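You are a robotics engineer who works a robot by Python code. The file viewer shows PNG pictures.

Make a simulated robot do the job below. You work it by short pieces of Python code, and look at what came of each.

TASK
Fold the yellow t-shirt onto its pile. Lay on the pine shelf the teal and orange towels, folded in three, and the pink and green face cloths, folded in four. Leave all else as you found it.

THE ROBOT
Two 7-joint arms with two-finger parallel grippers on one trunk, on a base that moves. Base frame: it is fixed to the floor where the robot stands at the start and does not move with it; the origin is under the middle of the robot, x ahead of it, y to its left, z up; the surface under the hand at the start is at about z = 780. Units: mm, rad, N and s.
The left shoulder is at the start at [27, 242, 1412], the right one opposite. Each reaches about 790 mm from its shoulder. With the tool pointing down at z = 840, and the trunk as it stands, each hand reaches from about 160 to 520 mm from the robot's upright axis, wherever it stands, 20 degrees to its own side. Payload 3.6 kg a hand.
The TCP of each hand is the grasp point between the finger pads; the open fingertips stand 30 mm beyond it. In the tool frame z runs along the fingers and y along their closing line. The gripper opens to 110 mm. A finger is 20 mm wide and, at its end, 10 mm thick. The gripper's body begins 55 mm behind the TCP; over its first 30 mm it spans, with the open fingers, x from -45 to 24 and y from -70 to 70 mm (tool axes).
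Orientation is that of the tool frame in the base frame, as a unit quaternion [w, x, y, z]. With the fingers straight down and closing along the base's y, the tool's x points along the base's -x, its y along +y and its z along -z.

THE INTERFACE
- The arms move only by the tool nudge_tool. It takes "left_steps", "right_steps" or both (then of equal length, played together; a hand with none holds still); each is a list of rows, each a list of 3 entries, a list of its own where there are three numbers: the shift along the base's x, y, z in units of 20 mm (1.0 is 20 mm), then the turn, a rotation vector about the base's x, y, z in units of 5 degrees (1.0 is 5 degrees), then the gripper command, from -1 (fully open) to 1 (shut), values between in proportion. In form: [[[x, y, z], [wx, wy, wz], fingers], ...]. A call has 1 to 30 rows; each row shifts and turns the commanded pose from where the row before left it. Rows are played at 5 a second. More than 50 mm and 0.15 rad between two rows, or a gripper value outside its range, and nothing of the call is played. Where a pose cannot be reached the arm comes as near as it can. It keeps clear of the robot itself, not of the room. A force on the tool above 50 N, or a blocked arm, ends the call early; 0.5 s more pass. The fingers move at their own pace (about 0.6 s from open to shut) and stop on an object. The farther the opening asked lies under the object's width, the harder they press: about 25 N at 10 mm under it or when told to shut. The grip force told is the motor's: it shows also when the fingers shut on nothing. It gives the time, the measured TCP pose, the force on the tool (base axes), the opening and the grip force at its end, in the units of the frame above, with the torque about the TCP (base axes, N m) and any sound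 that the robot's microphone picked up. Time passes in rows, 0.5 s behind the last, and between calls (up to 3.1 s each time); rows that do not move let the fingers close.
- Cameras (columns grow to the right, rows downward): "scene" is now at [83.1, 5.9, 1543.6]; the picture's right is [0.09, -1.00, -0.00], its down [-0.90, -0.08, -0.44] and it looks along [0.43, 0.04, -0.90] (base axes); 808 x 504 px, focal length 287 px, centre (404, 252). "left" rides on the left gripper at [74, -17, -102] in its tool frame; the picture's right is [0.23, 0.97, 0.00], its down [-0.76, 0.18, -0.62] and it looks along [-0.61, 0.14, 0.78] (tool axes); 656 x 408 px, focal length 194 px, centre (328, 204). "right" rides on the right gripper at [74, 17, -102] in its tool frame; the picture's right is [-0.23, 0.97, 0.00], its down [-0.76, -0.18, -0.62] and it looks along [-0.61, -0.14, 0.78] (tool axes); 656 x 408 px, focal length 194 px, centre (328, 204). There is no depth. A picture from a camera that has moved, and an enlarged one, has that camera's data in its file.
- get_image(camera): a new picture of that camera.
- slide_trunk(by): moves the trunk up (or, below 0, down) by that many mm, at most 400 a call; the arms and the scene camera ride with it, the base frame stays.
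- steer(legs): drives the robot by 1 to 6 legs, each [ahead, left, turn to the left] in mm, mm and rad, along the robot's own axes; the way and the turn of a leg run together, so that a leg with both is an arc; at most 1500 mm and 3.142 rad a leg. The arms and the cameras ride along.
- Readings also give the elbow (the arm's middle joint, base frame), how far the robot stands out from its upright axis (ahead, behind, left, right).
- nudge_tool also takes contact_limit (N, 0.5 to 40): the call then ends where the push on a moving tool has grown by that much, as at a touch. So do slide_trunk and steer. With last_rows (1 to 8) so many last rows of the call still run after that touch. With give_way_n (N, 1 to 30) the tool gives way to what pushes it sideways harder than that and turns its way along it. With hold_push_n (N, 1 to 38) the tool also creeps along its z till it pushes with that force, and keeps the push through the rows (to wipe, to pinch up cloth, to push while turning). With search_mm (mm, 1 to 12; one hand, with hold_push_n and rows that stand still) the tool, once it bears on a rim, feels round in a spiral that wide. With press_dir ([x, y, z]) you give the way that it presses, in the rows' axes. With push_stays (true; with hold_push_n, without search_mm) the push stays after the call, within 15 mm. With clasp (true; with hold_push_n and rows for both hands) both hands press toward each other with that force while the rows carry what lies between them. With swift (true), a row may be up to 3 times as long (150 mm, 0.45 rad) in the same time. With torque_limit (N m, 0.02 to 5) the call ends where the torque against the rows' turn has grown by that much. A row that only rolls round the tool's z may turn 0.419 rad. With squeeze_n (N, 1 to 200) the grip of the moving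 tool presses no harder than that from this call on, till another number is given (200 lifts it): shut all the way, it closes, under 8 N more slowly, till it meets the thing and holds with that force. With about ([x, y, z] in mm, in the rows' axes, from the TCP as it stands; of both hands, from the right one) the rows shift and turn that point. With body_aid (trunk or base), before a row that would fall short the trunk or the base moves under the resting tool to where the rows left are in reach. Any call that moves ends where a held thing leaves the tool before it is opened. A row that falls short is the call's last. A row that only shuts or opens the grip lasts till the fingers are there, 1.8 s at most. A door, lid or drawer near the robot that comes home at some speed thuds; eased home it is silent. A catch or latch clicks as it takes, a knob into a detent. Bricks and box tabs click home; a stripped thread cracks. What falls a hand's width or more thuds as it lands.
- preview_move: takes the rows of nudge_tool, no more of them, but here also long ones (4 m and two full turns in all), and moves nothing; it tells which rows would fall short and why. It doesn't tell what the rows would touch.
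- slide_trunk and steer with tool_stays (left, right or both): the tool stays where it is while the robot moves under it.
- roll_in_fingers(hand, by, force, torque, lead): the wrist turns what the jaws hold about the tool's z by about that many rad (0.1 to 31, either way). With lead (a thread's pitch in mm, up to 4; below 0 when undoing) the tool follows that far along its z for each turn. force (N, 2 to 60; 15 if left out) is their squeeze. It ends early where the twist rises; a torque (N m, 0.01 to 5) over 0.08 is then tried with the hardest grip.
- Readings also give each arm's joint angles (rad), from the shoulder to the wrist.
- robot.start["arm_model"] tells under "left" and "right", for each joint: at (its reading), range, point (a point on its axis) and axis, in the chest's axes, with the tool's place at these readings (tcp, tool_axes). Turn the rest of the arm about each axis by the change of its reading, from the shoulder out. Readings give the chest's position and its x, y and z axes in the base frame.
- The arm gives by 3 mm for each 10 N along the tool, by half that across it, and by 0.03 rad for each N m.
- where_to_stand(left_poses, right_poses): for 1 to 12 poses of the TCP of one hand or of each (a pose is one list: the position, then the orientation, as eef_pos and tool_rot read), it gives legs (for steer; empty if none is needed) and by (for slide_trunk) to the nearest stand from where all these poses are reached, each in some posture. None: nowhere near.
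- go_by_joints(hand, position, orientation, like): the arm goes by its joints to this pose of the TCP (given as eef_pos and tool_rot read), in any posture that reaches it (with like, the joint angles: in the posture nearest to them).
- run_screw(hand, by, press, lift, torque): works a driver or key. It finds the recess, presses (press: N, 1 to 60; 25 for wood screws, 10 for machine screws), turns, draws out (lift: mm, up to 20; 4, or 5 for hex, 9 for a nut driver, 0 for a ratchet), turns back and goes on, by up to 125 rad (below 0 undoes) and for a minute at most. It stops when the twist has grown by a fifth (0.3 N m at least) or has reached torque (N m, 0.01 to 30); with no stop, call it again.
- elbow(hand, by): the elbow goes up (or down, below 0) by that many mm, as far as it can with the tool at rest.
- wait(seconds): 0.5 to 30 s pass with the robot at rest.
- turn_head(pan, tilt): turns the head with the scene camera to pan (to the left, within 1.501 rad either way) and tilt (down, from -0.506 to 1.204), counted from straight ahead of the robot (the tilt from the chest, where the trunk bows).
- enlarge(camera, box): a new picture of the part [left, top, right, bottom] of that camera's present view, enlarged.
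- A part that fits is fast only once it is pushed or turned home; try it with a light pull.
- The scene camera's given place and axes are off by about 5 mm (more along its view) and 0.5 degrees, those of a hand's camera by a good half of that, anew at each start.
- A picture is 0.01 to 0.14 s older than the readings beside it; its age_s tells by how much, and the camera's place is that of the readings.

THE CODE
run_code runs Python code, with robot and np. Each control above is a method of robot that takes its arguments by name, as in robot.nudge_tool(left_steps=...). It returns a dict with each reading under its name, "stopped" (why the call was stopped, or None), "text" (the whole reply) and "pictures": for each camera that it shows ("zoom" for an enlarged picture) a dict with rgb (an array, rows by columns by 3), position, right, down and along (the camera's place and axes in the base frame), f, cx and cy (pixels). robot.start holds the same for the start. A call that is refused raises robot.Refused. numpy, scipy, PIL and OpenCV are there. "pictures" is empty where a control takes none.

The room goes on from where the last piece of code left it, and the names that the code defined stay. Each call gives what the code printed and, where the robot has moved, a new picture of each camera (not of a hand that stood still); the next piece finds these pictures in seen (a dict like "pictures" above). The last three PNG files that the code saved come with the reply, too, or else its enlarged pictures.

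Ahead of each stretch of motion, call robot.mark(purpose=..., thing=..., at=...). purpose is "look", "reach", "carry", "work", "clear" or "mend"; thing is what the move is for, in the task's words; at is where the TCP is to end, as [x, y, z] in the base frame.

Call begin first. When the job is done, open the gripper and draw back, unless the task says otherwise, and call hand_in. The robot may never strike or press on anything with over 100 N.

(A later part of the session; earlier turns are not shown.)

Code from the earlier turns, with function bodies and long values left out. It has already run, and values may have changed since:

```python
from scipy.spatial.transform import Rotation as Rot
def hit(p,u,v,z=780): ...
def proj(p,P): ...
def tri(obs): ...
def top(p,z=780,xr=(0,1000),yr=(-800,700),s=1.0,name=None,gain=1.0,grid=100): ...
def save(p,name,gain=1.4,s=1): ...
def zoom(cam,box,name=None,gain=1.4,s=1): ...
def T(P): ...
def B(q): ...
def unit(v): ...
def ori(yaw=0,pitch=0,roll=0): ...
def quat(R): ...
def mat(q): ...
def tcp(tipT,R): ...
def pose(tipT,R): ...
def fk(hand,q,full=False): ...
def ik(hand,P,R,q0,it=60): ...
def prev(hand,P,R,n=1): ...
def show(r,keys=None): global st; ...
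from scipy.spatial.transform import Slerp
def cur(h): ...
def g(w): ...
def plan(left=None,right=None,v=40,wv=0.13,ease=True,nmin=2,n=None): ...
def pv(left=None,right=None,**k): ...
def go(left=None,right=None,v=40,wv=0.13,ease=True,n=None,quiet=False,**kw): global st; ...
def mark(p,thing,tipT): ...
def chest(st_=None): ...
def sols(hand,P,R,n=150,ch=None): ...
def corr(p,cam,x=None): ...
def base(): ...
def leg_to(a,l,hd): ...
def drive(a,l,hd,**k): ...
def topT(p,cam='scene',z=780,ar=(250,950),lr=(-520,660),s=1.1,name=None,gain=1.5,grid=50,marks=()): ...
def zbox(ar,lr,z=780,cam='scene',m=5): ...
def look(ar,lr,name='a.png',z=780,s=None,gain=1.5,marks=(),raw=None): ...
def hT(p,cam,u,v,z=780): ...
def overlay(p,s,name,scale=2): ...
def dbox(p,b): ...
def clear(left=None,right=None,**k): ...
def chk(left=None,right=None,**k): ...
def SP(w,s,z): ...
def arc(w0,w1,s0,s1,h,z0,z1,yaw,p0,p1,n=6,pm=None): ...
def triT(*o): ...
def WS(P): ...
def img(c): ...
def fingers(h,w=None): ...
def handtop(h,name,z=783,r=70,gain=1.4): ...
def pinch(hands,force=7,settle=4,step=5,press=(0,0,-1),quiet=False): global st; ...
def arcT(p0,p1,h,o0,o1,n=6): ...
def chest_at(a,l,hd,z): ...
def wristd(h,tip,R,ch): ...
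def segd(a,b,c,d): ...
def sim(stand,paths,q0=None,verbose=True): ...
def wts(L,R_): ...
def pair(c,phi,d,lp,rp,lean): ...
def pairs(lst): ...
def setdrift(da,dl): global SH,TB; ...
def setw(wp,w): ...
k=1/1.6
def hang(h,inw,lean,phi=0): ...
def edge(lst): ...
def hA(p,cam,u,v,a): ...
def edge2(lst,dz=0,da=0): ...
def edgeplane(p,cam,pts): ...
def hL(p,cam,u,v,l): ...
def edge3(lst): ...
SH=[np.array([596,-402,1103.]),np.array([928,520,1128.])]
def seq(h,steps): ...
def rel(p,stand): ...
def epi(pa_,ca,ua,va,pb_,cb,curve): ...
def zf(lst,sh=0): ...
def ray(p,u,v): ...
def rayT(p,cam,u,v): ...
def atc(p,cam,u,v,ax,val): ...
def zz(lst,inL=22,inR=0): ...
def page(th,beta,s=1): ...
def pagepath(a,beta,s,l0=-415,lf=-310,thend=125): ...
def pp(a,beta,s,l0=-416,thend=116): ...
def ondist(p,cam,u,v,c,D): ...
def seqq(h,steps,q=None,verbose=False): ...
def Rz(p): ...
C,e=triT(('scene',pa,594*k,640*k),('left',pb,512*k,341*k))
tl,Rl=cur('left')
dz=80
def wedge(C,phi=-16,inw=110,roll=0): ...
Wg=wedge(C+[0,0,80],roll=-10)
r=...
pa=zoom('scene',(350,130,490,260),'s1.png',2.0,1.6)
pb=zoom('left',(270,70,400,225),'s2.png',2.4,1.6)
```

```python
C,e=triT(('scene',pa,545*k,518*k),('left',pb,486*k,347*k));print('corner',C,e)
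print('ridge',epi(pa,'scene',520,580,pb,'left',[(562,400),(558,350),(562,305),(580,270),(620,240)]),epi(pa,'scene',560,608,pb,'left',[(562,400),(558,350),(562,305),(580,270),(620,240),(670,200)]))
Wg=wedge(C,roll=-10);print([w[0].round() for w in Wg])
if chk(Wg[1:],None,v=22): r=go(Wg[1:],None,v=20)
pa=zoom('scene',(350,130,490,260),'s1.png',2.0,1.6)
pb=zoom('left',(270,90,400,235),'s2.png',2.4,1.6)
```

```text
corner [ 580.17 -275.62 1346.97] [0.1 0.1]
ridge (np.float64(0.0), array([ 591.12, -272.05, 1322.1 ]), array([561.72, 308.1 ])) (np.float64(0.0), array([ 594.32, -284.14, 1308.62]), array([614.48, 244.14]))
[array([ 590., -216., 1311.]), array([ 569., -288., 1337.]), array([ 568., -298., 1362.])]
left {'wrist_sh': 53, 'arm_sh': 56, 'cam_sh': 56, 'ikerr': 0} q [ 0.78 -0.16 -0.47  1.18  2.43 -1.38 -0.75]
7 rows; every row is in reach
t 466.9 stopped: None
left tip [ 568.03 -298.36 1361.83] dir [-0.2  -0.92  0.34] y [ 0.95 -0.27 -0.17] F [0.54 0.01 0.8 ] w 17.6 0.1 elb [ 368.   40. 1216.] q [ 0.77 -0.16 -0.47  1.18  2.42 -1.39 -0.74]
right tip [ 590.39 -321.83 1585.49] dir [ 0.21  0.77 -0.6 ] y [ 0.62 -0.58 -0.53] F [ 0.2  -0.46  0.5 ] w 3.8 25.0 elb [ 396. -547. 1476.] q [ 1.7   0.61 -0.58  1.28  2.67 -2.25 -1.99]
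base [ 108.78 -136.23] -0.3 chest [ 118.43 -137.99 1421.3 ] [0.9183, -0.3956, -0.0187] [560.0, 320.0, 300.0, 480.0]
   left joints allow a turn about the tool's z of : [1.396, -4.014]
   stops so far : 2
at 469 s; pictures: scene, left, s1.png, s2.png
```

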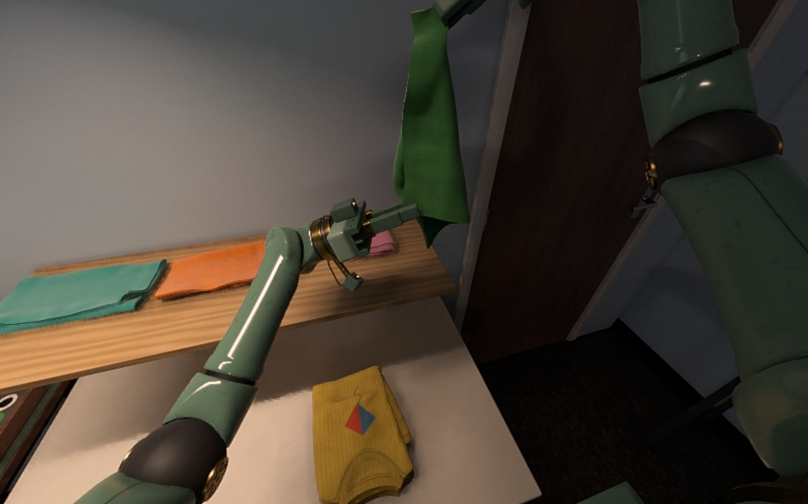

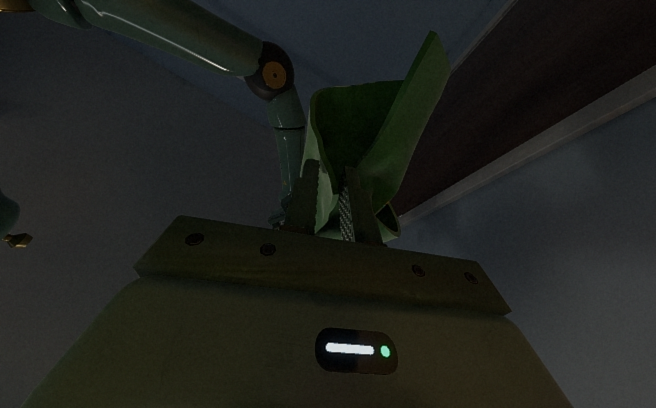

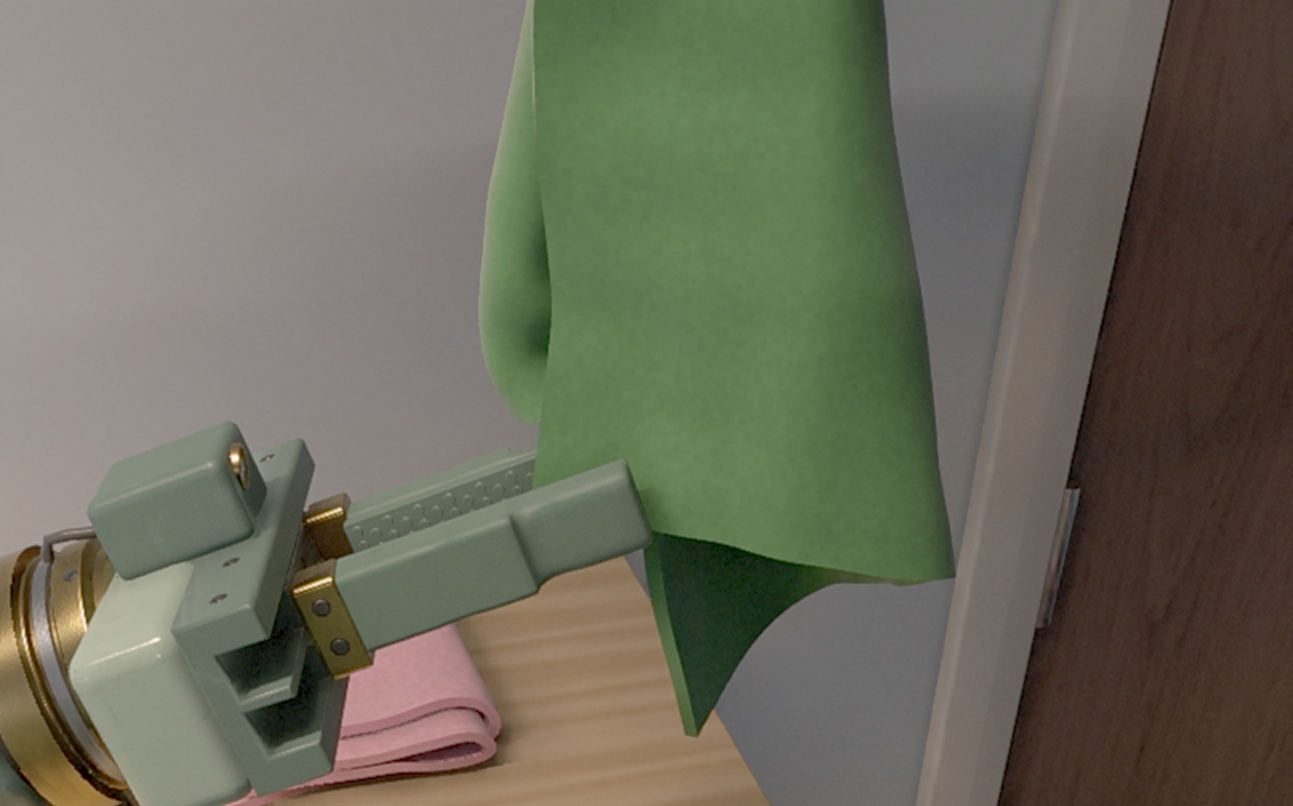

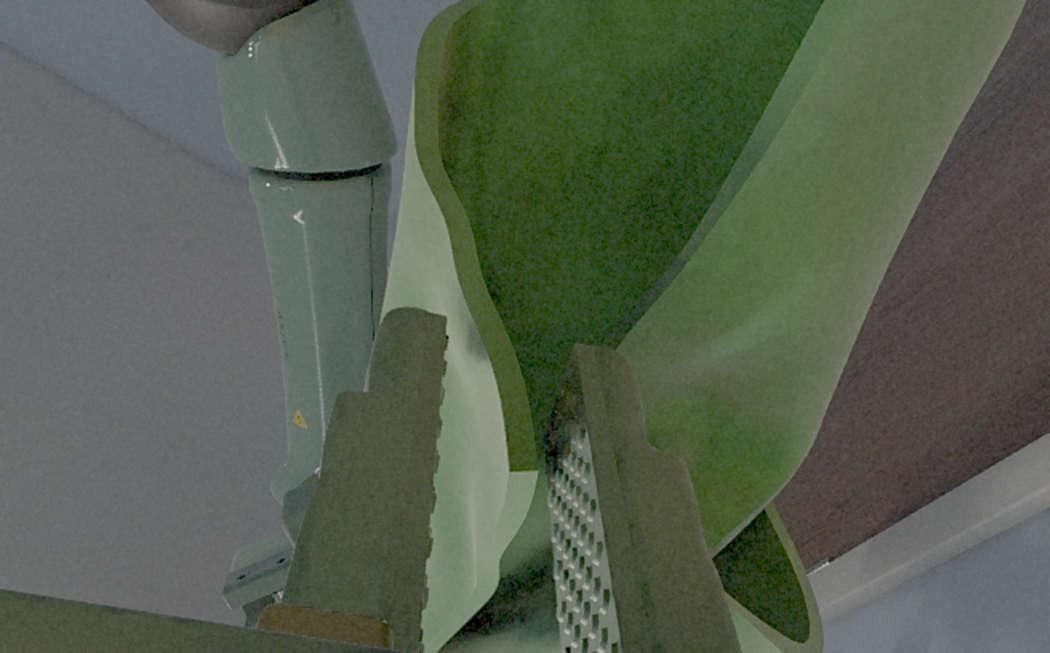

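```python
tl,Rl=cur('left')
r=go([(tl+[0,0,3],Rl,13),(tl+[0,0,4],Rl,0)],None,n=3,quiet=True)
r=robot.nudge_tool(left_steps=[[[0,0,0],[0,0,0],1]]);show(r)
zoom('left',(270,90,400,235),'s2.png',2.4,1.2)
tr,Rr=cur('right');print('dist',np.linalg.norm(tr-cur('left')[0]))
R1=hang('right',10,50,0);S_=Slerp([0,1],Rot.from_matrix([Rr,R1]))
Lw=[((580,-255,1362),hang('left',92,5,-8),None),((600,-215,1378),hang('left',62,28,0),None),((625,-205,1395),hang('left',36,44,0),None),((650,-207,1400),hang('left',22,50,0),None)]
Rw=[((602,-345,1555),S_(0.25).as_matrix(),None),((622,-382,1495),S_(0.55).as_matrix(),None),((638,-408,1435),S_(0.82).as_matrix(),None),((650,-419,1392),R1,None)]
print([round(np.linalg.norm(np.array(a[0])-b[0])) for a,b in zip(Lw,Rw)])
chk(Lw,Rw,v=24,wv=0.1);seq('left',[(w[0],w[1],1421) for w in Lw]);seq('right',[(w[0],w[1],1421) for w in Rw])
```

```text
t 472.5 stopped: None
left tip [ 568.16 -298.41 1365.63] dir [-0.2  -0.92  0.34] y [ 0.95 -0.27 -0.17] F [ 0.76 -0.    0.5 ] w 3.0 25.1 elb [ 368.   40. 1217.] q [ 0.78 -0.16 -0.47  1.19  2.42 -1.39 -0.73]
right tip [ 590.48 -321.79 1585.49] dir [ 0.21  0.77 -0.6 ] y [ 0.62 -0.58 -0.53] F [ 0.29 -0.42  0.4 ] w 3.8 25.0 elb [ 396. -547. 1476.] q [ 1.7   0.61 -0.58  1.28  2.67 -2.25 -1.99]
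base [ 108.78 -136.23] -0.3 chest [ 118.53 -137.96 1421.3 ] [0.9183, -0.3956, -0.0187] [560.0, 320.0, 300.0, 480.0]
   left_mean force : [0.71, -0.31, 0.53]
   right_mean force : [0.02, -0.52, 0.56]
   left joints allow a turn about the tool's z of : [1.396, -4.014]
   stops so far : 2
dist 222.22096969032967
[214, 205, 207, 212]
left {'ikerr': 0} q [ 1.42  0.14 -1.01  1.72  1.29 -1.85  0.14]
right {'ikerr': 0} q [ 1.22  1.   -0.72  2.01  1.6  -1.69 -0.33]
22 rows; every row is in reach
left [ 580 -255 1362] 1421 elb [ 387.   98. 1230.] err 0 [ 0.86  0.02 -0.51  1.39  2.21 -1.38 -0.7 ] shelf 100 table 381
left [ 600 -215 1378] 1421 elb [ 417.  159. 1287.] err 0 [ 1.07  0.24 -0.68  1.73  1.71 -1.41 -0.37] shelf 143 table 397
left [ 625 -205 1395] 1421 elb [ 441.  150. 1352.] err 0 [ 1.31  0.22 -0.89  1.8   1.4  -1.68 -0.03] shelf 184 table 457
left [ 650 -207 1400] 1421 elb [ 449.  120. 1382.] err 0 [ 1.42  0.13 -1.01  1.71  1.29 -1.85  0.13] shelf 217 table 518
right [ 602 -345 1555] 1421 elb [ 371. -585. 1431.] err 0 [ 1.53  0.77 -0.51  1.57  2.38 -1.95 -1.71] shelf 360 table 598
right [ 622 -382 1495] 1421 elb [ 330. -623. 1393.] err 0 [ 1.32  0.94 -0.51  1.83  2.04 -1.69 -1.28] shelf 362 table 567
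right [ 638 -408 1435] 1421 elb [ 309. -636. 1381.] err 0 [ 1.23  1.02 -0.61  1.98  1.75 -1.62 -0.74] shelf 371 table 558
right [ 650 -419 1392] 1421 elb [ 314. -632. 1375.] err 0 [ 1.22  1.   -0.71  2.    1.6  -1.69 -0.34] shelf 347 table 551
at 473 s; pictures: scene, left, s2.png
```

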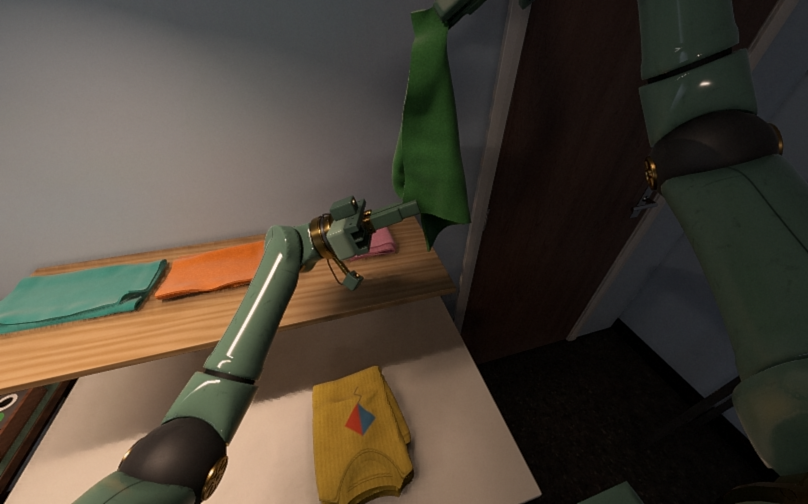

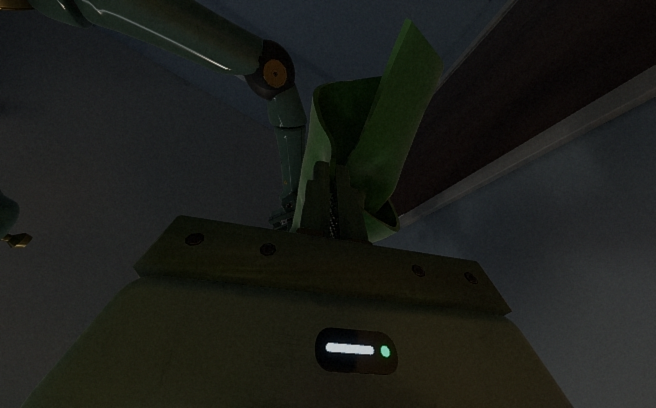

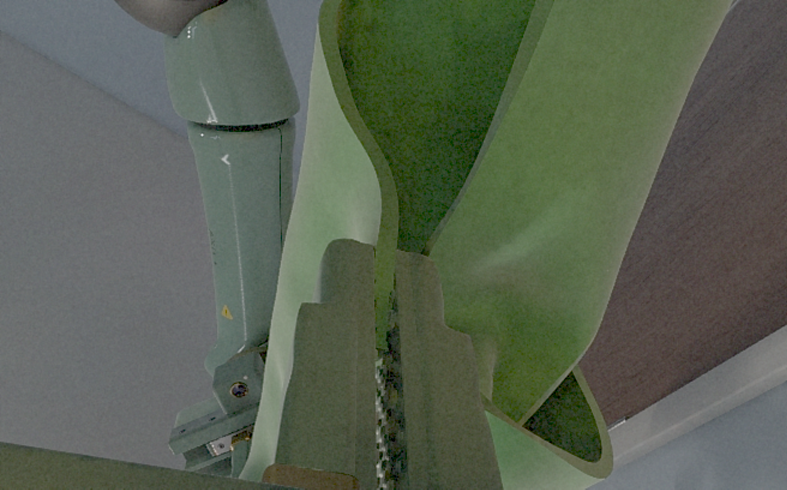

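```python
Lw=[((575,-255,1362),hang('left',92,5,-8),None),((588,-213,1378),hang('left',62,28,0),None),((600,-200,1395),hang('left',36,44,0),None),((608,-200,1400),hang('left',22,50,0),None)]
Rw=[((595,-345,1555),S_(0.25).as_matrix(),None),((602,-382,1495),S_(0.55).as_matrix(),None),((606,-408,1437),S_(0.82).as_matrix(),None),((608,-420,1395),R1,None)]
print([round(np.linalg.norm(np.array(a[0])-b[0])) for a,b in zip(Lw,Rw)])
mark('work','green face cloth',(608,-200,1400))
if chk(Lw,Rw,v=24,wv=0.1): r=go(Lw,Rw,v=24,wv=0.1)
```

```text
[214, 206, 212, 220]
left {'ikerr': 0} q [ 1.44  0.19 -1.05  1.89  1.38 -1.96  0.32]
right {'ikerr': 0} q [ 1.21  1.11 -0.7   2.16  1.66 -1.7  -0.24]
22 rows; every row is in reach
t 477.6 stopped: None
left tip [ 608.09 -199.6  1400.14] dir [ 0.71 -0.38 -0.6 ] y [0.64 0.   0.77] F [ 0.43 -0.25  0.5 ] w 2.9 25.1 elb [ 449.  136. 1391.] q [ 1.45  0.19 -1.05  1.9   1.38 -1.95  0.32]
right tip [ 607.81 -419.45 1395.76] dir [ 0.76  0.18 -0.63] y [-0.64  0.   -0.77] F [0.15 0.17 0.4 ] w 3.8 25.2 elb [ 285. -652. 1385.] q [ 1.21  1.12 -0.7   2.16  1.66 -1.69 -0.24]
base [ 108.78 -136.23] -0.3 chest [ 118.32 -137.72 1421.3 ] [0.9183, -0.3956, -0.0186] [510.0, 320.0, 340.0, 590.0]
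   left joints allow a turn about the tool's z of : [3.316, -3.142]
   right joints allow a turn about the tool's z of : [3.142, -2.793]
   stops so far : 2
at 478 s; pictures: scene, right, left
```

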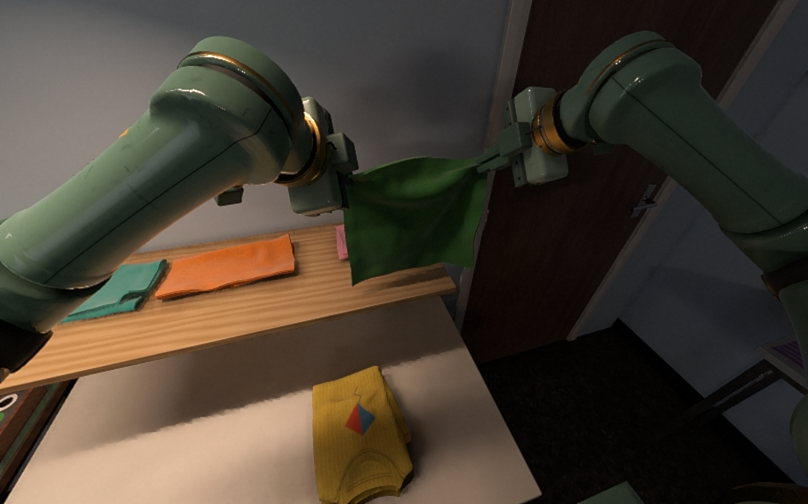

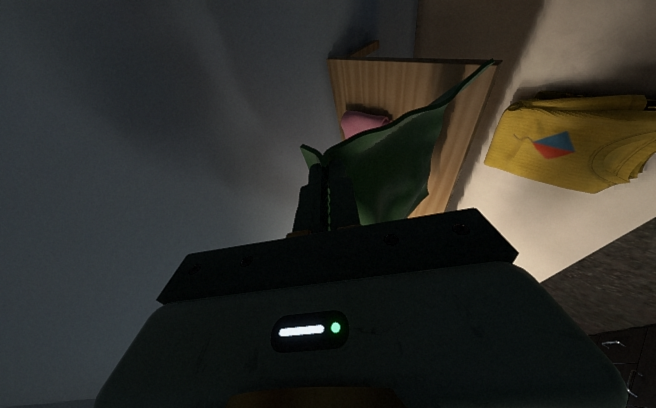

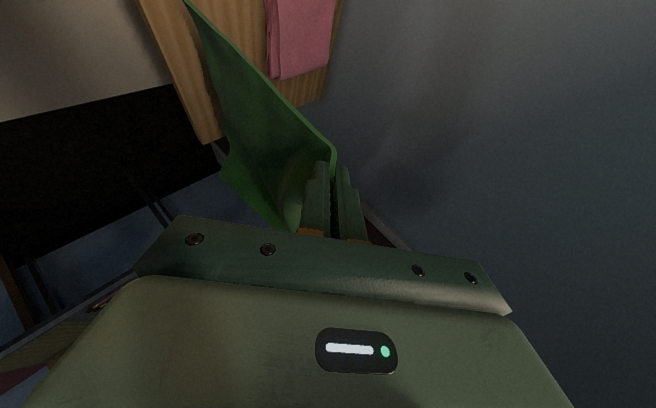

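```python
pa=zoom('scene',(290,110,530,330),'s1.png',2.0,1.6)
pR=zoom('right',(280,0,620,230),'s2.png',2.6,1.6)
pL=zoom('left',(100,0,400,230),'s3.png',2.6,1.6)
```

```text
at 479 s; pictures: s1.png, s2.png, s3.png
```

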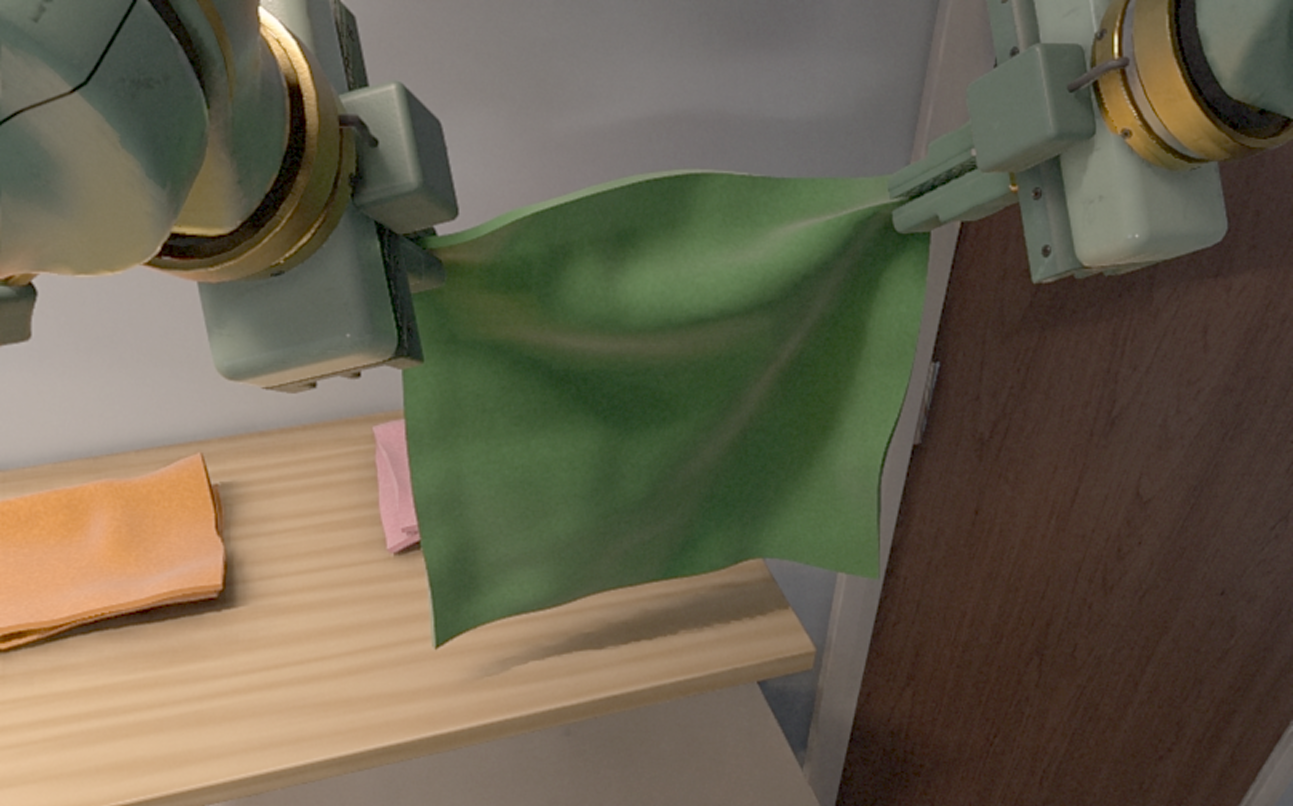

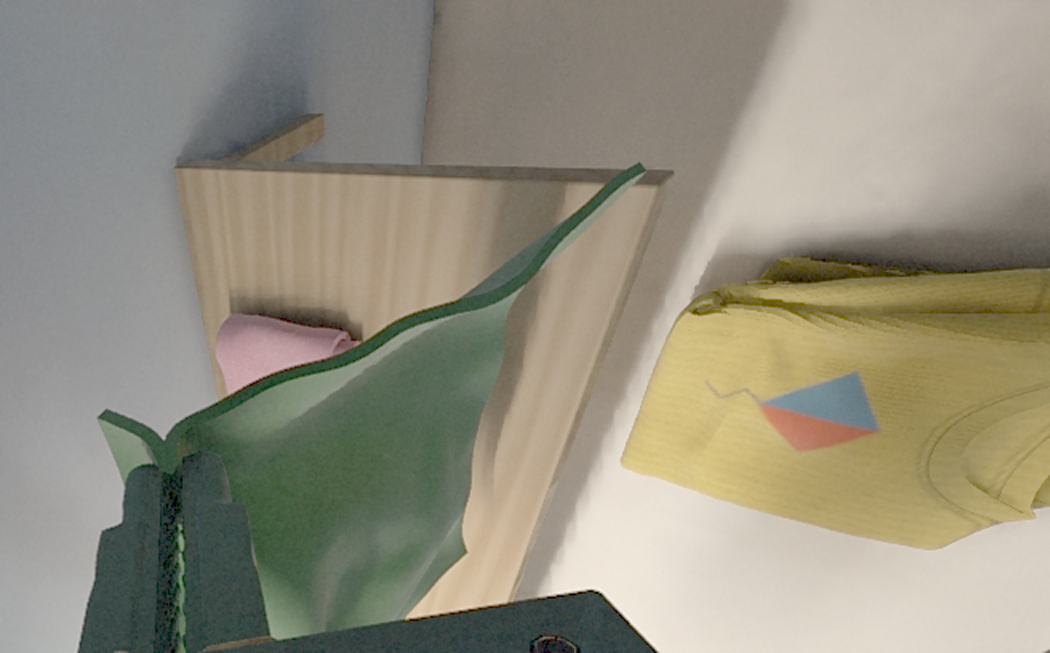

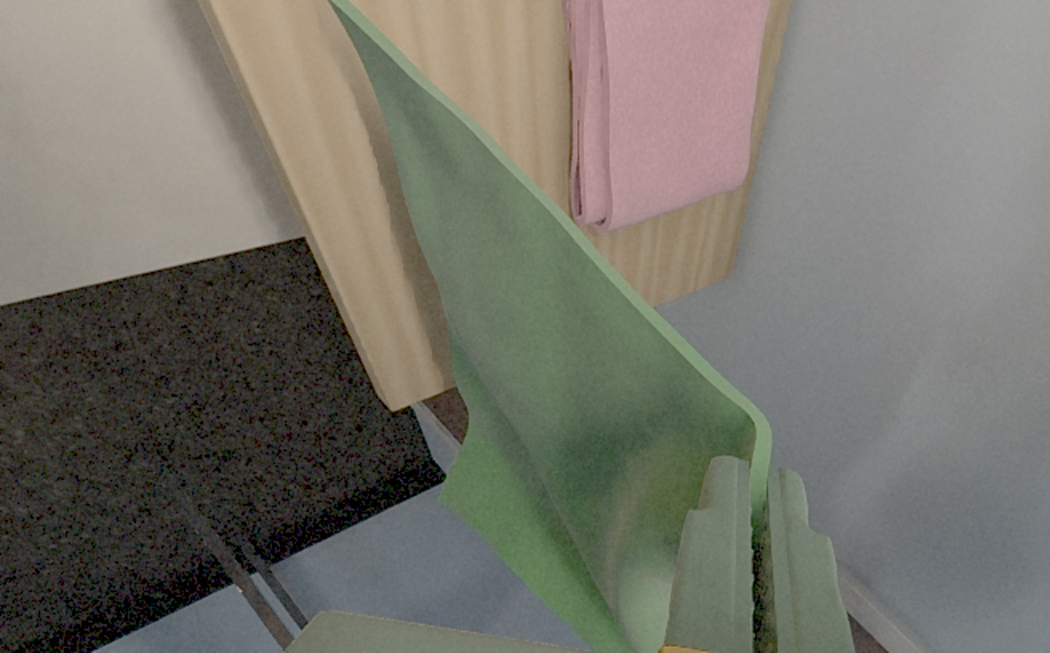

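```python
print('BR',triT(('scene',pa,878*k,577*k),('right',pR,643*k,168*k),('left',pL,440*k,498*k)))
print('BL',triT(('scene',pa,437*k,647*k),('right',pR,467*k,552*k)))
bb=[(467,552),(465,515),(473,450),(490,390),(503,350),(508,305),(540,255),(600,200),(643,168)]
for u,v in[(490,622),(570,601),(660,580),(750,560),(815,566)]:print(epi(pa,'scene',u,v,pR,'right',bb))
print('shelf front',[hT(pa,'scene',u*k,v*k,1128).round() for u,v in[(815,650),(500,722),(200,790)]],[hT(pR,'right',u*k,v*k,1128).round() for u,v in[(661,186),(548,490)]])
print('pink front',[hT(pR,'right',u*k,v*k,1135).round() for u,v in[(360,345)]],[hT(pL,'left',u*k,v*k,1133).round() for u,v in[(572,215),(568,20)]],'front by left',[hT(pL,'left',u*k,v*k,1128).round() for u,v in[(392,408),(212,10)]])
```

```text
BR (array([ 584.87, -426.52, 1187.38]), array([1.4, 5. , 3.8]))
BL (array([ 616.27, -183.79, 1172.55]), array([2.5, 2.5]))
(np.float64(1.6), array([ 606.06, -211.47, 1195.06]), array([467., 552.]))
(np.float64(0.0), array([ 614.46, -256.09, 1190.92]), array([467.48, 494.83]))
(np.float64(0.0), array([ 615.66, -307.63, 1191.19]), array([480.03, 425.17]))
(np.float64(0.0), array([ 609.56, -357.87, 1198.04]), array([503.17, 348.45]))
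(np.float64(0.2), array([ 606.19, -396.95, 1186.34]), array([544.14, 251.21]))
shelf front [array([ 595., -399., 1128.]), array([ 596., -209., 1128.]), array([ 598.,  -51., 1128.])] [array([ 587., -402., 1128.]), array([ 589., -225., 1128.])]
pink front [array([ 735., -300., 1135.])] [array([ 745., -304., 1133.]), array([ 748., -209., 1133.])] front by left [array([ 598., -400., 1128.]), array([ 598., -202., 1128.])]
at 479 s; pictures: none, as the robot has not moved
```

```python
lL,lR=-198,-421
mark('work','green face cloth',(734,lL,1235))
Lw,Rw=zz([(611,1364,611,1356,50),(614,1355,615,1347,51),(637,1338,638,1330,55),(679,1299,680,1292,61),(712,1263,713,1256,66)],inL=22,inR=10)
if chk(Lw,Rw,v=16): r=go(Lw,Rw,v=16)
pa=zoom('scene',(290,170,510,330),'s1.png',2.0,1.6)
```

```text
left {'ikerr': 0} q [ 1.15  0.24 -1.26  1.65  0.52 -1.23 -0.01]
right {'ikerr': 0} q [ 0.74  0.95 -0.72  1.91  0.76 -0.96 -0.53]
13 rows; every row is in reach
t 482.9 stopped: None
left tip [ 711.46 -198.57 1262.62] dir [ 0.85 -0.37 -0.38] y [ 0.4  -0.01  0.92] F [ 0.51 -0.44  0.4 ] w 2.9 25.6 elb [ 422.  151. 1298.] q [ 1.15  0.25 -1.26  1.65  0.52 -1.24 -0.01]
right tip [ 712.94 -420.26 1255.88] dir [ 0.9   0.18 -0.4 ] y [-0.41  0.   -0.91] F [-0.18 -0.08  0.  ] w 3.8 25.3 elb [ 283. -623. 1289.] q [ 0.75  0.95 -0.73  1.91  0.77 -0.96 -0.52]
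base [ 108.78 -136.23] -0.3 chest [ 118.39 -137.9  1421.3 ] [0.9183, -0.3955, -0.0187] [610.0, 320.0, 360.0, 560.0]
   left joints allow a turn about the tool's z of : [4.363, -2.269]
   right joints allow a turn about the tool's z of : [4.538, -3.665]
   stops so far : 2
at 483 s; pictures: scene, right, left, s1.png
```

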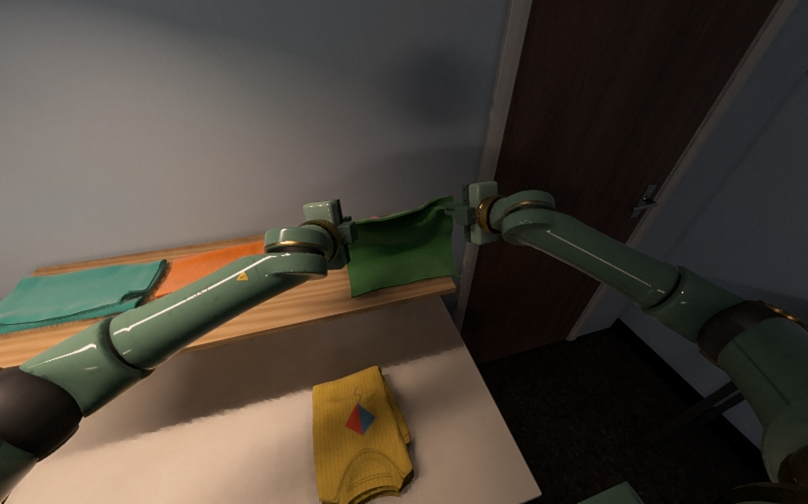

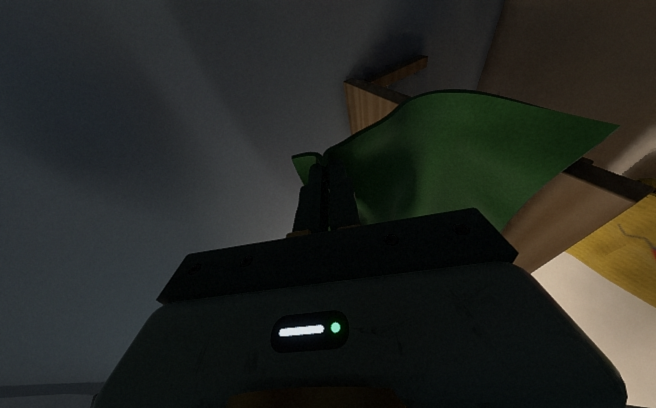

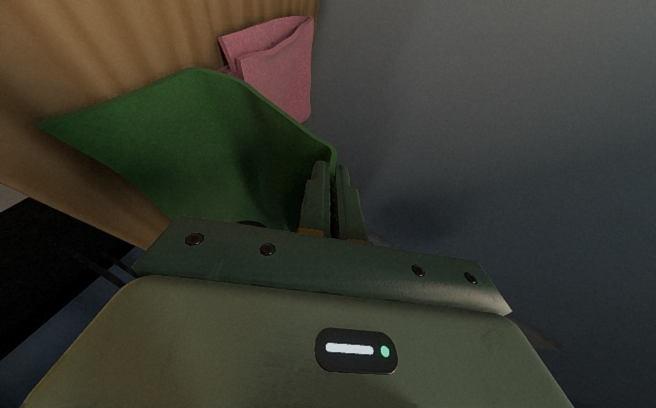

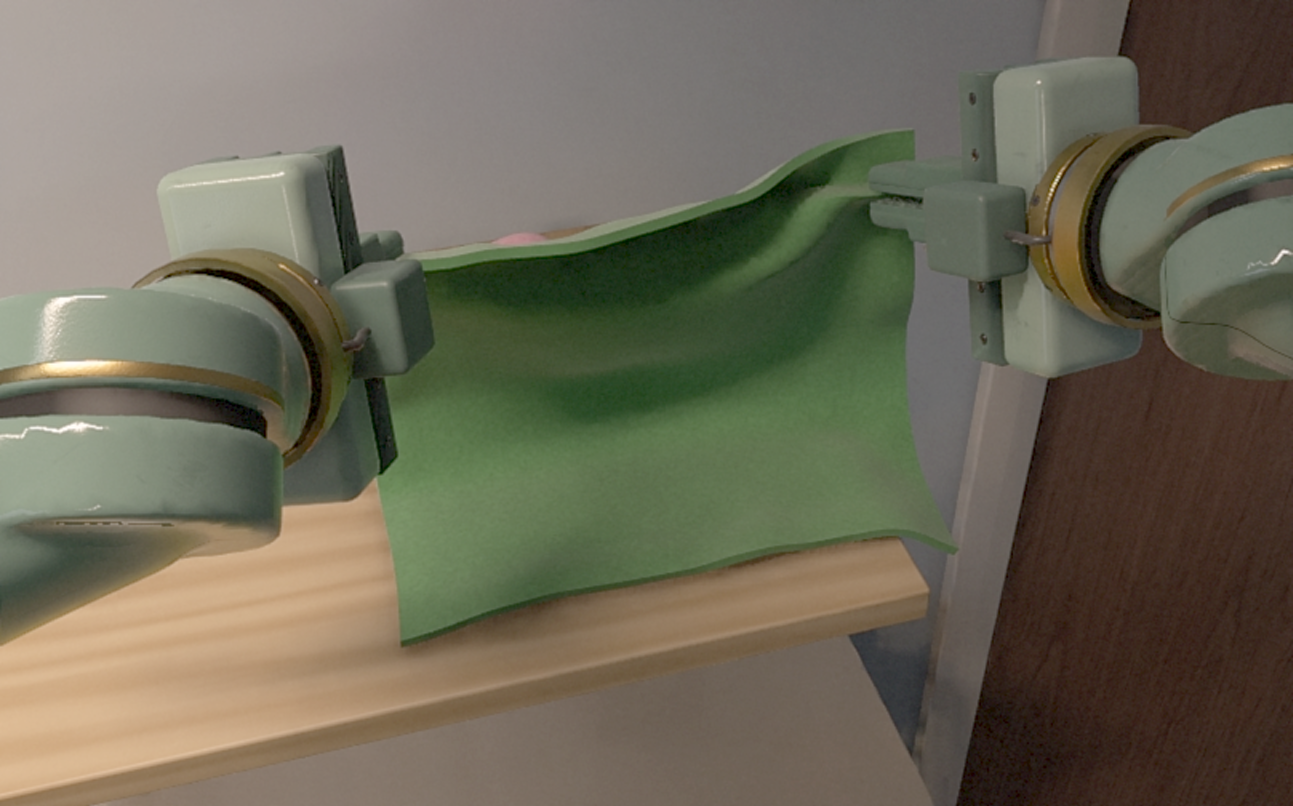

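```python
print('end edge',[hT(pa,'scene',u*k,v*k,1130).round() for u,v in[(402,645),(500,614),(600,592),(700,572),(800,548),(895,535)]])
pR=img('right');pL=img('left')
print('left cam',[hT(pL,'left',u,v,1131).round() for u,v in[(38,126),(80,150),(125,178),(170,220)]],'side',[hT(pL,'left',u,v,1131).round() for u,v in[(120,100),(170,76),(195,69)]])
print('corner',triT(('scene',pa,956*k,550*k),('right',pR,618,126)))
print('right cam',[hT(pR,'right',u,v,1136).round() for u,v in[(565,170),(535,195),(505,228)]])
```

```text
end edge [array([ 630., -177., 1130.]), array([ 635., -219., 1130.]), array([ 635., -263., 1130.]), array([ 633., -308., 1130.]), array([ 634., -355., 1130.]), array([ 630., -399., 1130.])]
left cam [array([ 628., -181., 1131.]), array([ 631., -201., 1131.]), array([ 635., -235., 1131.]), array([ 633., -311., 1131.])] side [array([ 666., -185., 1131.]), array([ 703., -184., 1131.]), array([ 724., -186., 1131.])]
corner (array([ 621.68, -428.5 , 1117.28]), array([2.2, 2.2]))
right cam [array([ 621., -409., 1136.]), array([ 625., -382., 1136.]), array([ 626., -336., 1136.])]
at 483 s; pictures: none, as the robot has not moved
```

```python
mark('mend','green face cloth',(688,lL,1263))
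lL,lR=-201,-424
Lw,Rw=zz([(670,1312,671,1305,60),(625,1352,626,1345,54),(588,1365,588,1357,50)],inL=22,inR=10)
if chk(Lw,Rw,v=18): r=go(Lw,Rw,v=18)
```

```text
left {'ikerr': 0} q [ 1.34  0.19 -1.08  1.99  1.31 -2.    0.38]
right {'ikerr': 0} q [ 1.07  1.22 -0.69  2.27  1.56 -1.56 -0.25]
11 rows; every row is in reach
t 485.7 stopped: None
left tip [ 587.62 -200.2  1365.77] dir [ 0.71 -0.37 -0.59] y [0.64 0.   0.77] F [ 0.6 -0.4  0.4] w 2.9 24.8 elb [ 445.  136. 1361.] q [ 1.35  0.19 -1.08  2.    1.32 -2.01  0.4 ]
right tip [ 588.21 -423.92 1357.39] dir [ 0.76  0.17 -0.63] y [-0.64 -0.   -0.77] F [ 0.13 -0.05 -0.2 ] w 3.8 25.0 elb [ 255. -667. 1379.] q [ 1.07  1.22 -0.69  2.28  1.55 -1.56 -0.24]
base [ 108.78 -136.23] -0.3 chest [ 118.34 -138.03 1421.3 ] [0.9183, -0.3955, -0.0186] [490.0, 320.0, 340.0, 600.0]
   left joints allow a turn about the tool's z of : [3.491, -2.967]
   right joints allow a turn about the tool's z of : [3.142, -2.618]
   stops so far : 2
at 486 s; pictures: scene, right, left
```

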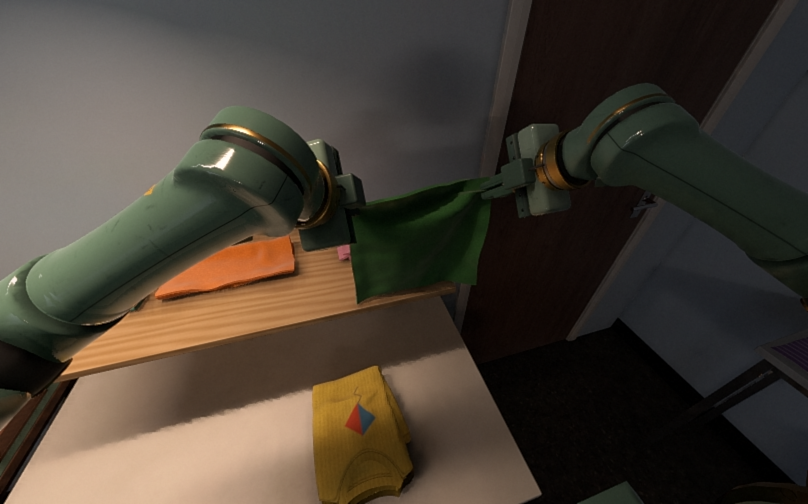

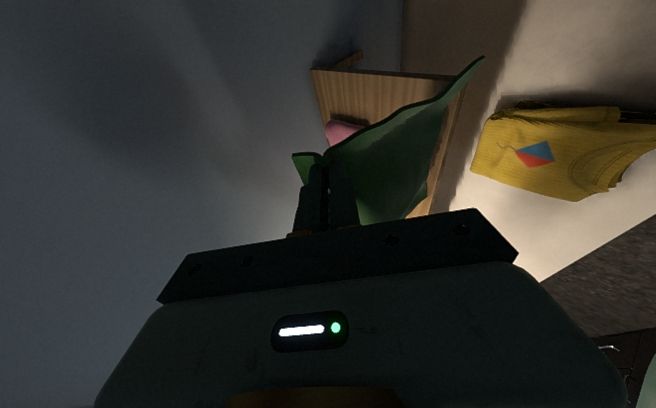

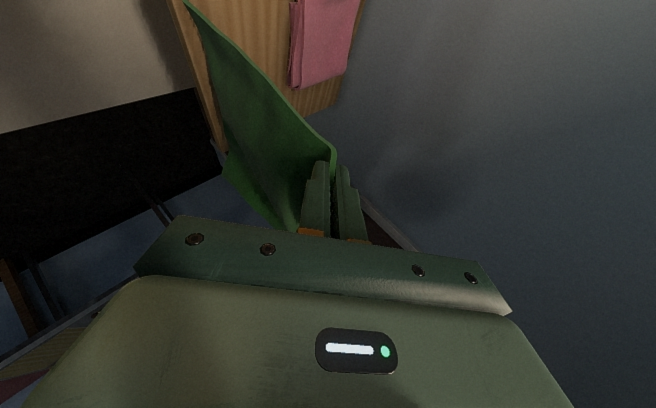

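```python
pa=zoom('scene',(290,150,530,340),'s1.png',2.0,1.6)
pR=zoom('right',(280,0,620,230),'s2.png',2.6,1.6)
```

```text
at 490 s; pictures: s1.png, s2.png
```

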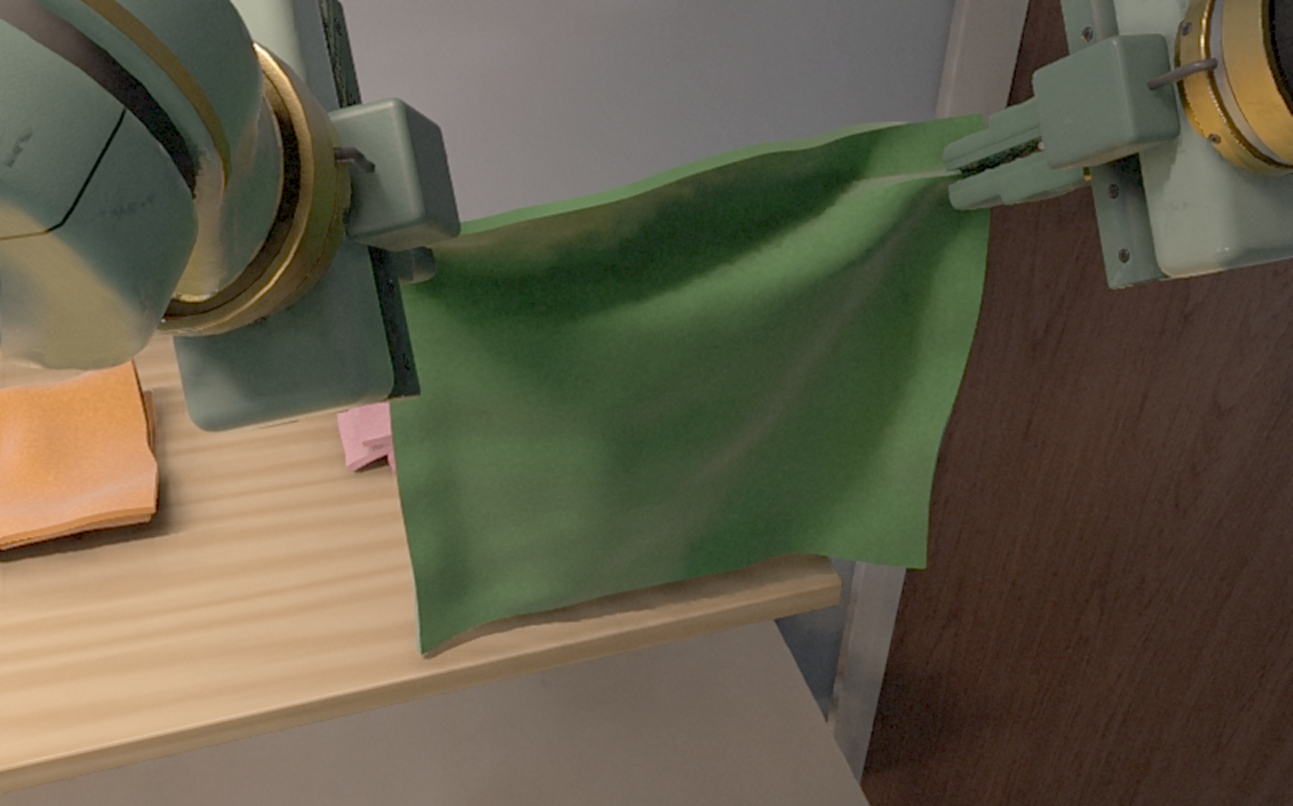

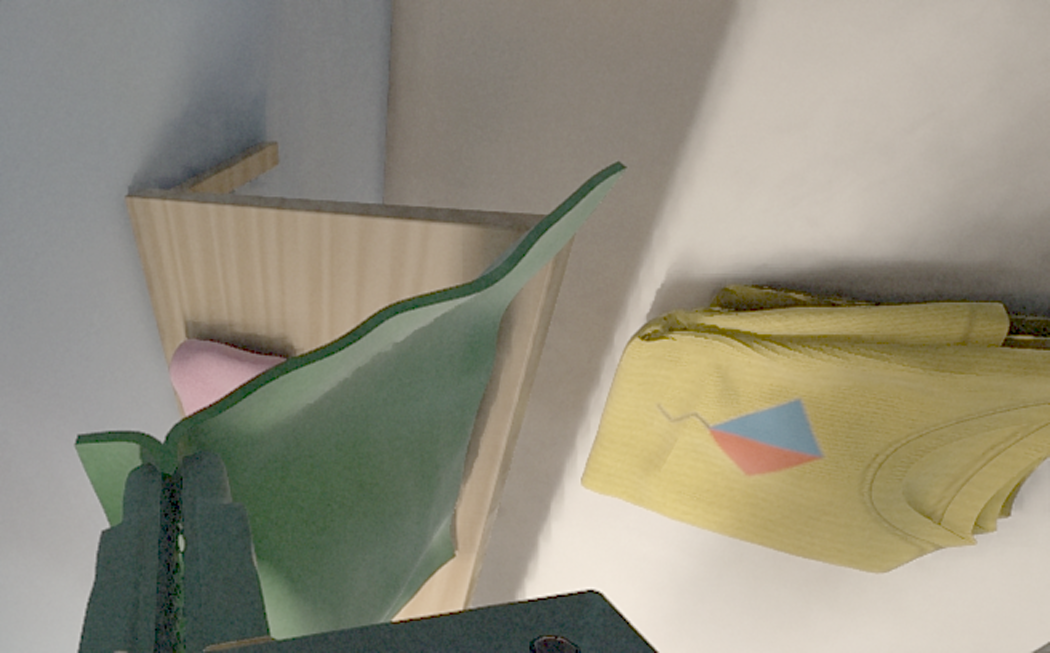

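```python
mark('work','green face cloth',(689,lL,1263))
Lw,Rw=zz([(591,1355,592,1347,51),(614,1338,615,1330,55),(656,1299,657,1292,61),(689,1263,690,1256,66)],inL=22,inR=10)
if chk(Lw,Rw,v=16): r=go(Lw,Rw,v=16)
pa=zoom('scene',(290,170,510,330),'s1.png',2.0,1.6)
```

```text
left {'ikerr': 0} q [ 1.13  0.25 -1.27  1.74  0.53 -1.32  0.05]
right {'ikerr': 0} q [ 0.71  1.02 -0.73  2.    0.73 -0.96 -0.45]
11 rows; every row is in reach
t 492.2 stopped: None
left tip [ 689.5  -201.58 1262.67] dir [ 0.84 -0.38 -0.38] y [ 0.41 -0.    0.91] F [ 0.42 -0.47  0.  ] w 2.9 25.3 elb [ 420.  154. 1293.] q [ 1.13  0.26 -1.27  1.74  0.53 -1.31  0.04]
right tip [ 689.51 -424.24 1255.13] dir [ 0.9   0.18 -0.41] y [-0.41 -0.   -0.91] F [-0.28 -0.12  0.1 ] w 3.6 24.9 elb [ 265. -635. 1294.] q [ 0.69  1.01 -0.7   2.    0.75 -0.97 -0.47]
base [ 108.78 -136.23] -0.3 chest [ 118.34 -138.03 1421.4 ] [0.9183, -0.3956, -0.0186] [590.0, 320.0, 360.0, 580.0]
   left joints allow a turn about the tool's z of : [4.363, -2.269]
   right joints allow a turn about the tool's z of : [4.538, -3.665]
   stops so far : 2
at 492 s; pictures: scene, right, left, s1.png
```

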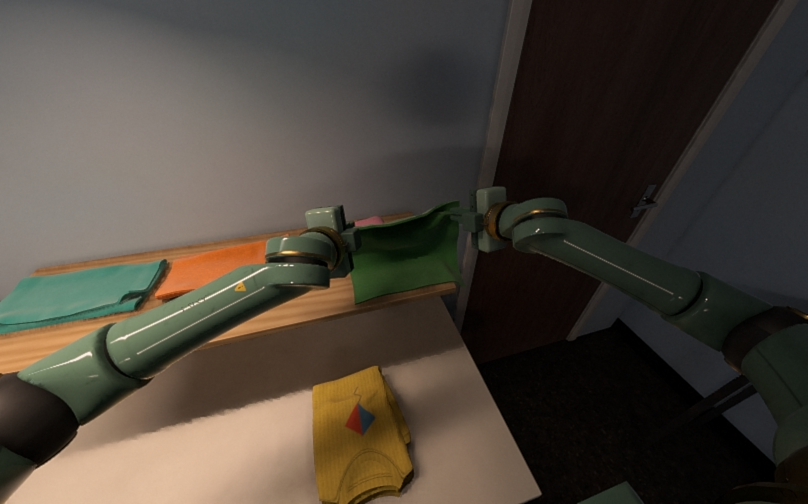

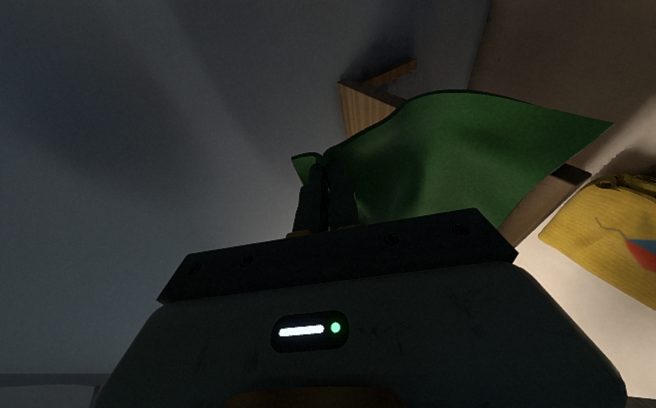

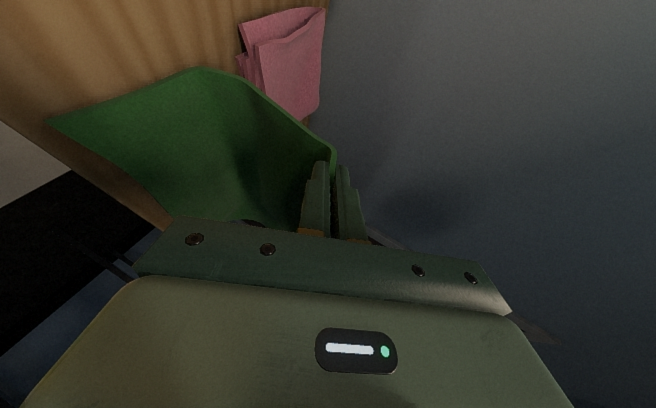

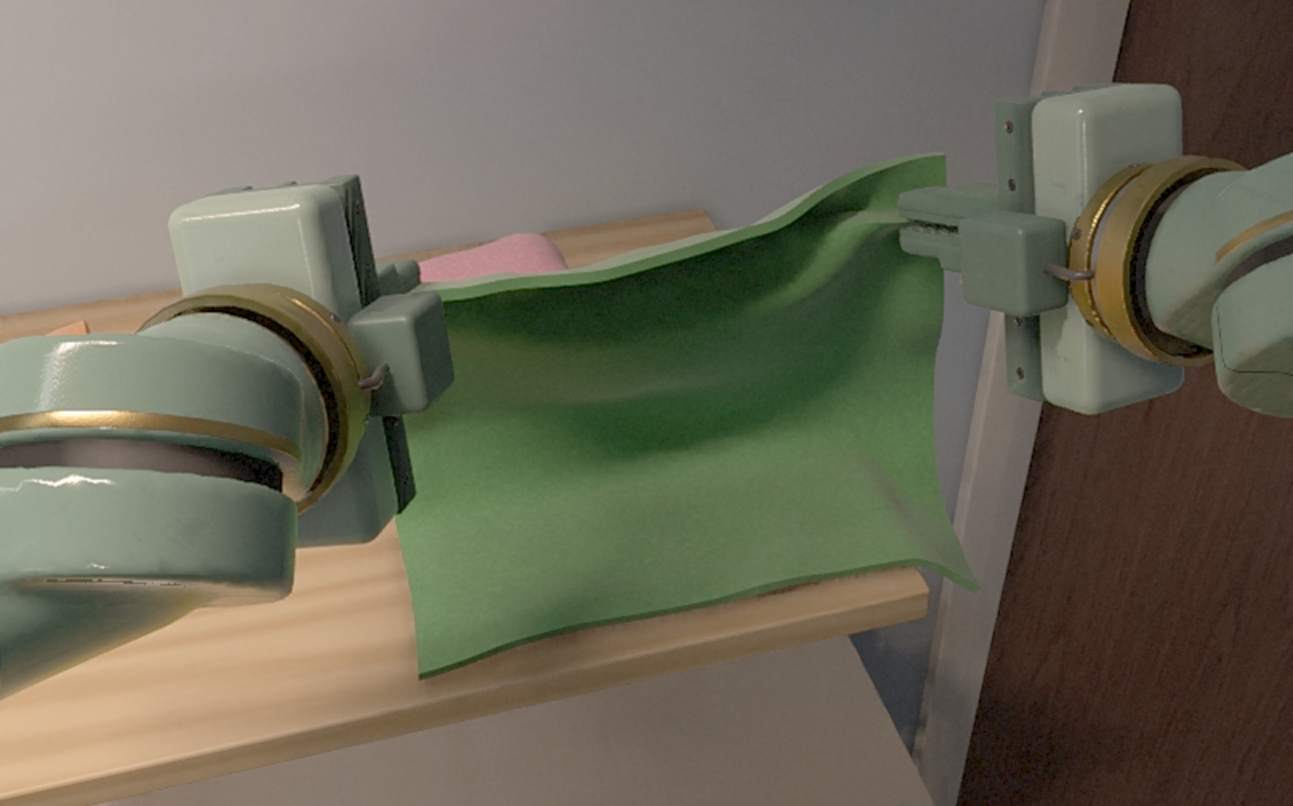

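```python
print('end edge',[hT(pa,'scene',u*k,v*k,1130).round() for u,v in[(420,678),(520,645),(620,622),(720,603),(820,578),(915,563)]])
mark('work','green face cloth',(639,lL,1156))
Lw,Rw=zz([(724,1236,725,1229,68),(714,1221,718,1215,60),(686,1203,695,1198,50),(658,1177,671,1175,41),(640,1156,652,1156,36)],inL=22,inR=10)
if chk(Lw,Rw,v=14): r=go(Lw,Rw,v=14,wv=0.11)
pa=zoom('scene',(310,210,490,330),'s1.png',2.0,1.6)
pr_=zoom('right',(230,60,450,230),'s2.png',2.6,1.6)
pl_=zoom('left',(220,60,440,220),'s3.png',2.6,1.6)
```

```text
end edge [array([ 610., -181., 1130.]), array([ 615., -224., 1130.]), array([ 615., -267., 1130.]), array([ 613., -310., 1130.]), array([ 615., -357., 1130.]), array([ 611., -400., 1130.])]
left {'tip_sh': 28, 'ikerr': 0} q [ 1.1   0.24 -1.28  1.64  1.03 -1.41  0.05]
right {'tip_sh': 36, 'ikerr': 0} q [ 0.84  0.98 -0.89  1.86  1.3  -1.31 -0.51]
13 rows; every row is in reach
t 495.6 stopped: None
left tip [ 639.78 -200.6  1155.59] dir [ 0.54 -0.37 -0.75] y [0.81 0.   0.59] F [ 0.34 -0.29  0.5 ] w 2.9 24.7 elb [ 417.  150. 1283.] q [ 1.1   0.24 -1.28  1.64  1.03 -1.41  0.05]
right tip [ 652.14 -423.81 1156.67] dir [ 0.58  0.17 -0.79] y [-0.81 -0.   -0.59] F [0.09 0.04 0.  ] w 3.6 25.0 elb [ 288. -627. 1304.] q [ 0.84  0.98 -0.89  1.86  1.29 -1.31 -0.5 ]
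base [ 108.78 -136.23] -0.3 chest [ 118.3  -137.94 1421.5 ] [0.9183, -0.3955, -0.0185] [560.0, 320.0, 350.0, 570.0]
   left joints allow a turn about the tool's z of : [4.014, -3.142]
   right joints allow a turn about the tool's z of : [3.665, -2.443]
   stops so far : 2
at 496 s; pictures: scene, right, left, s1.png, s2.png, s3.png
```

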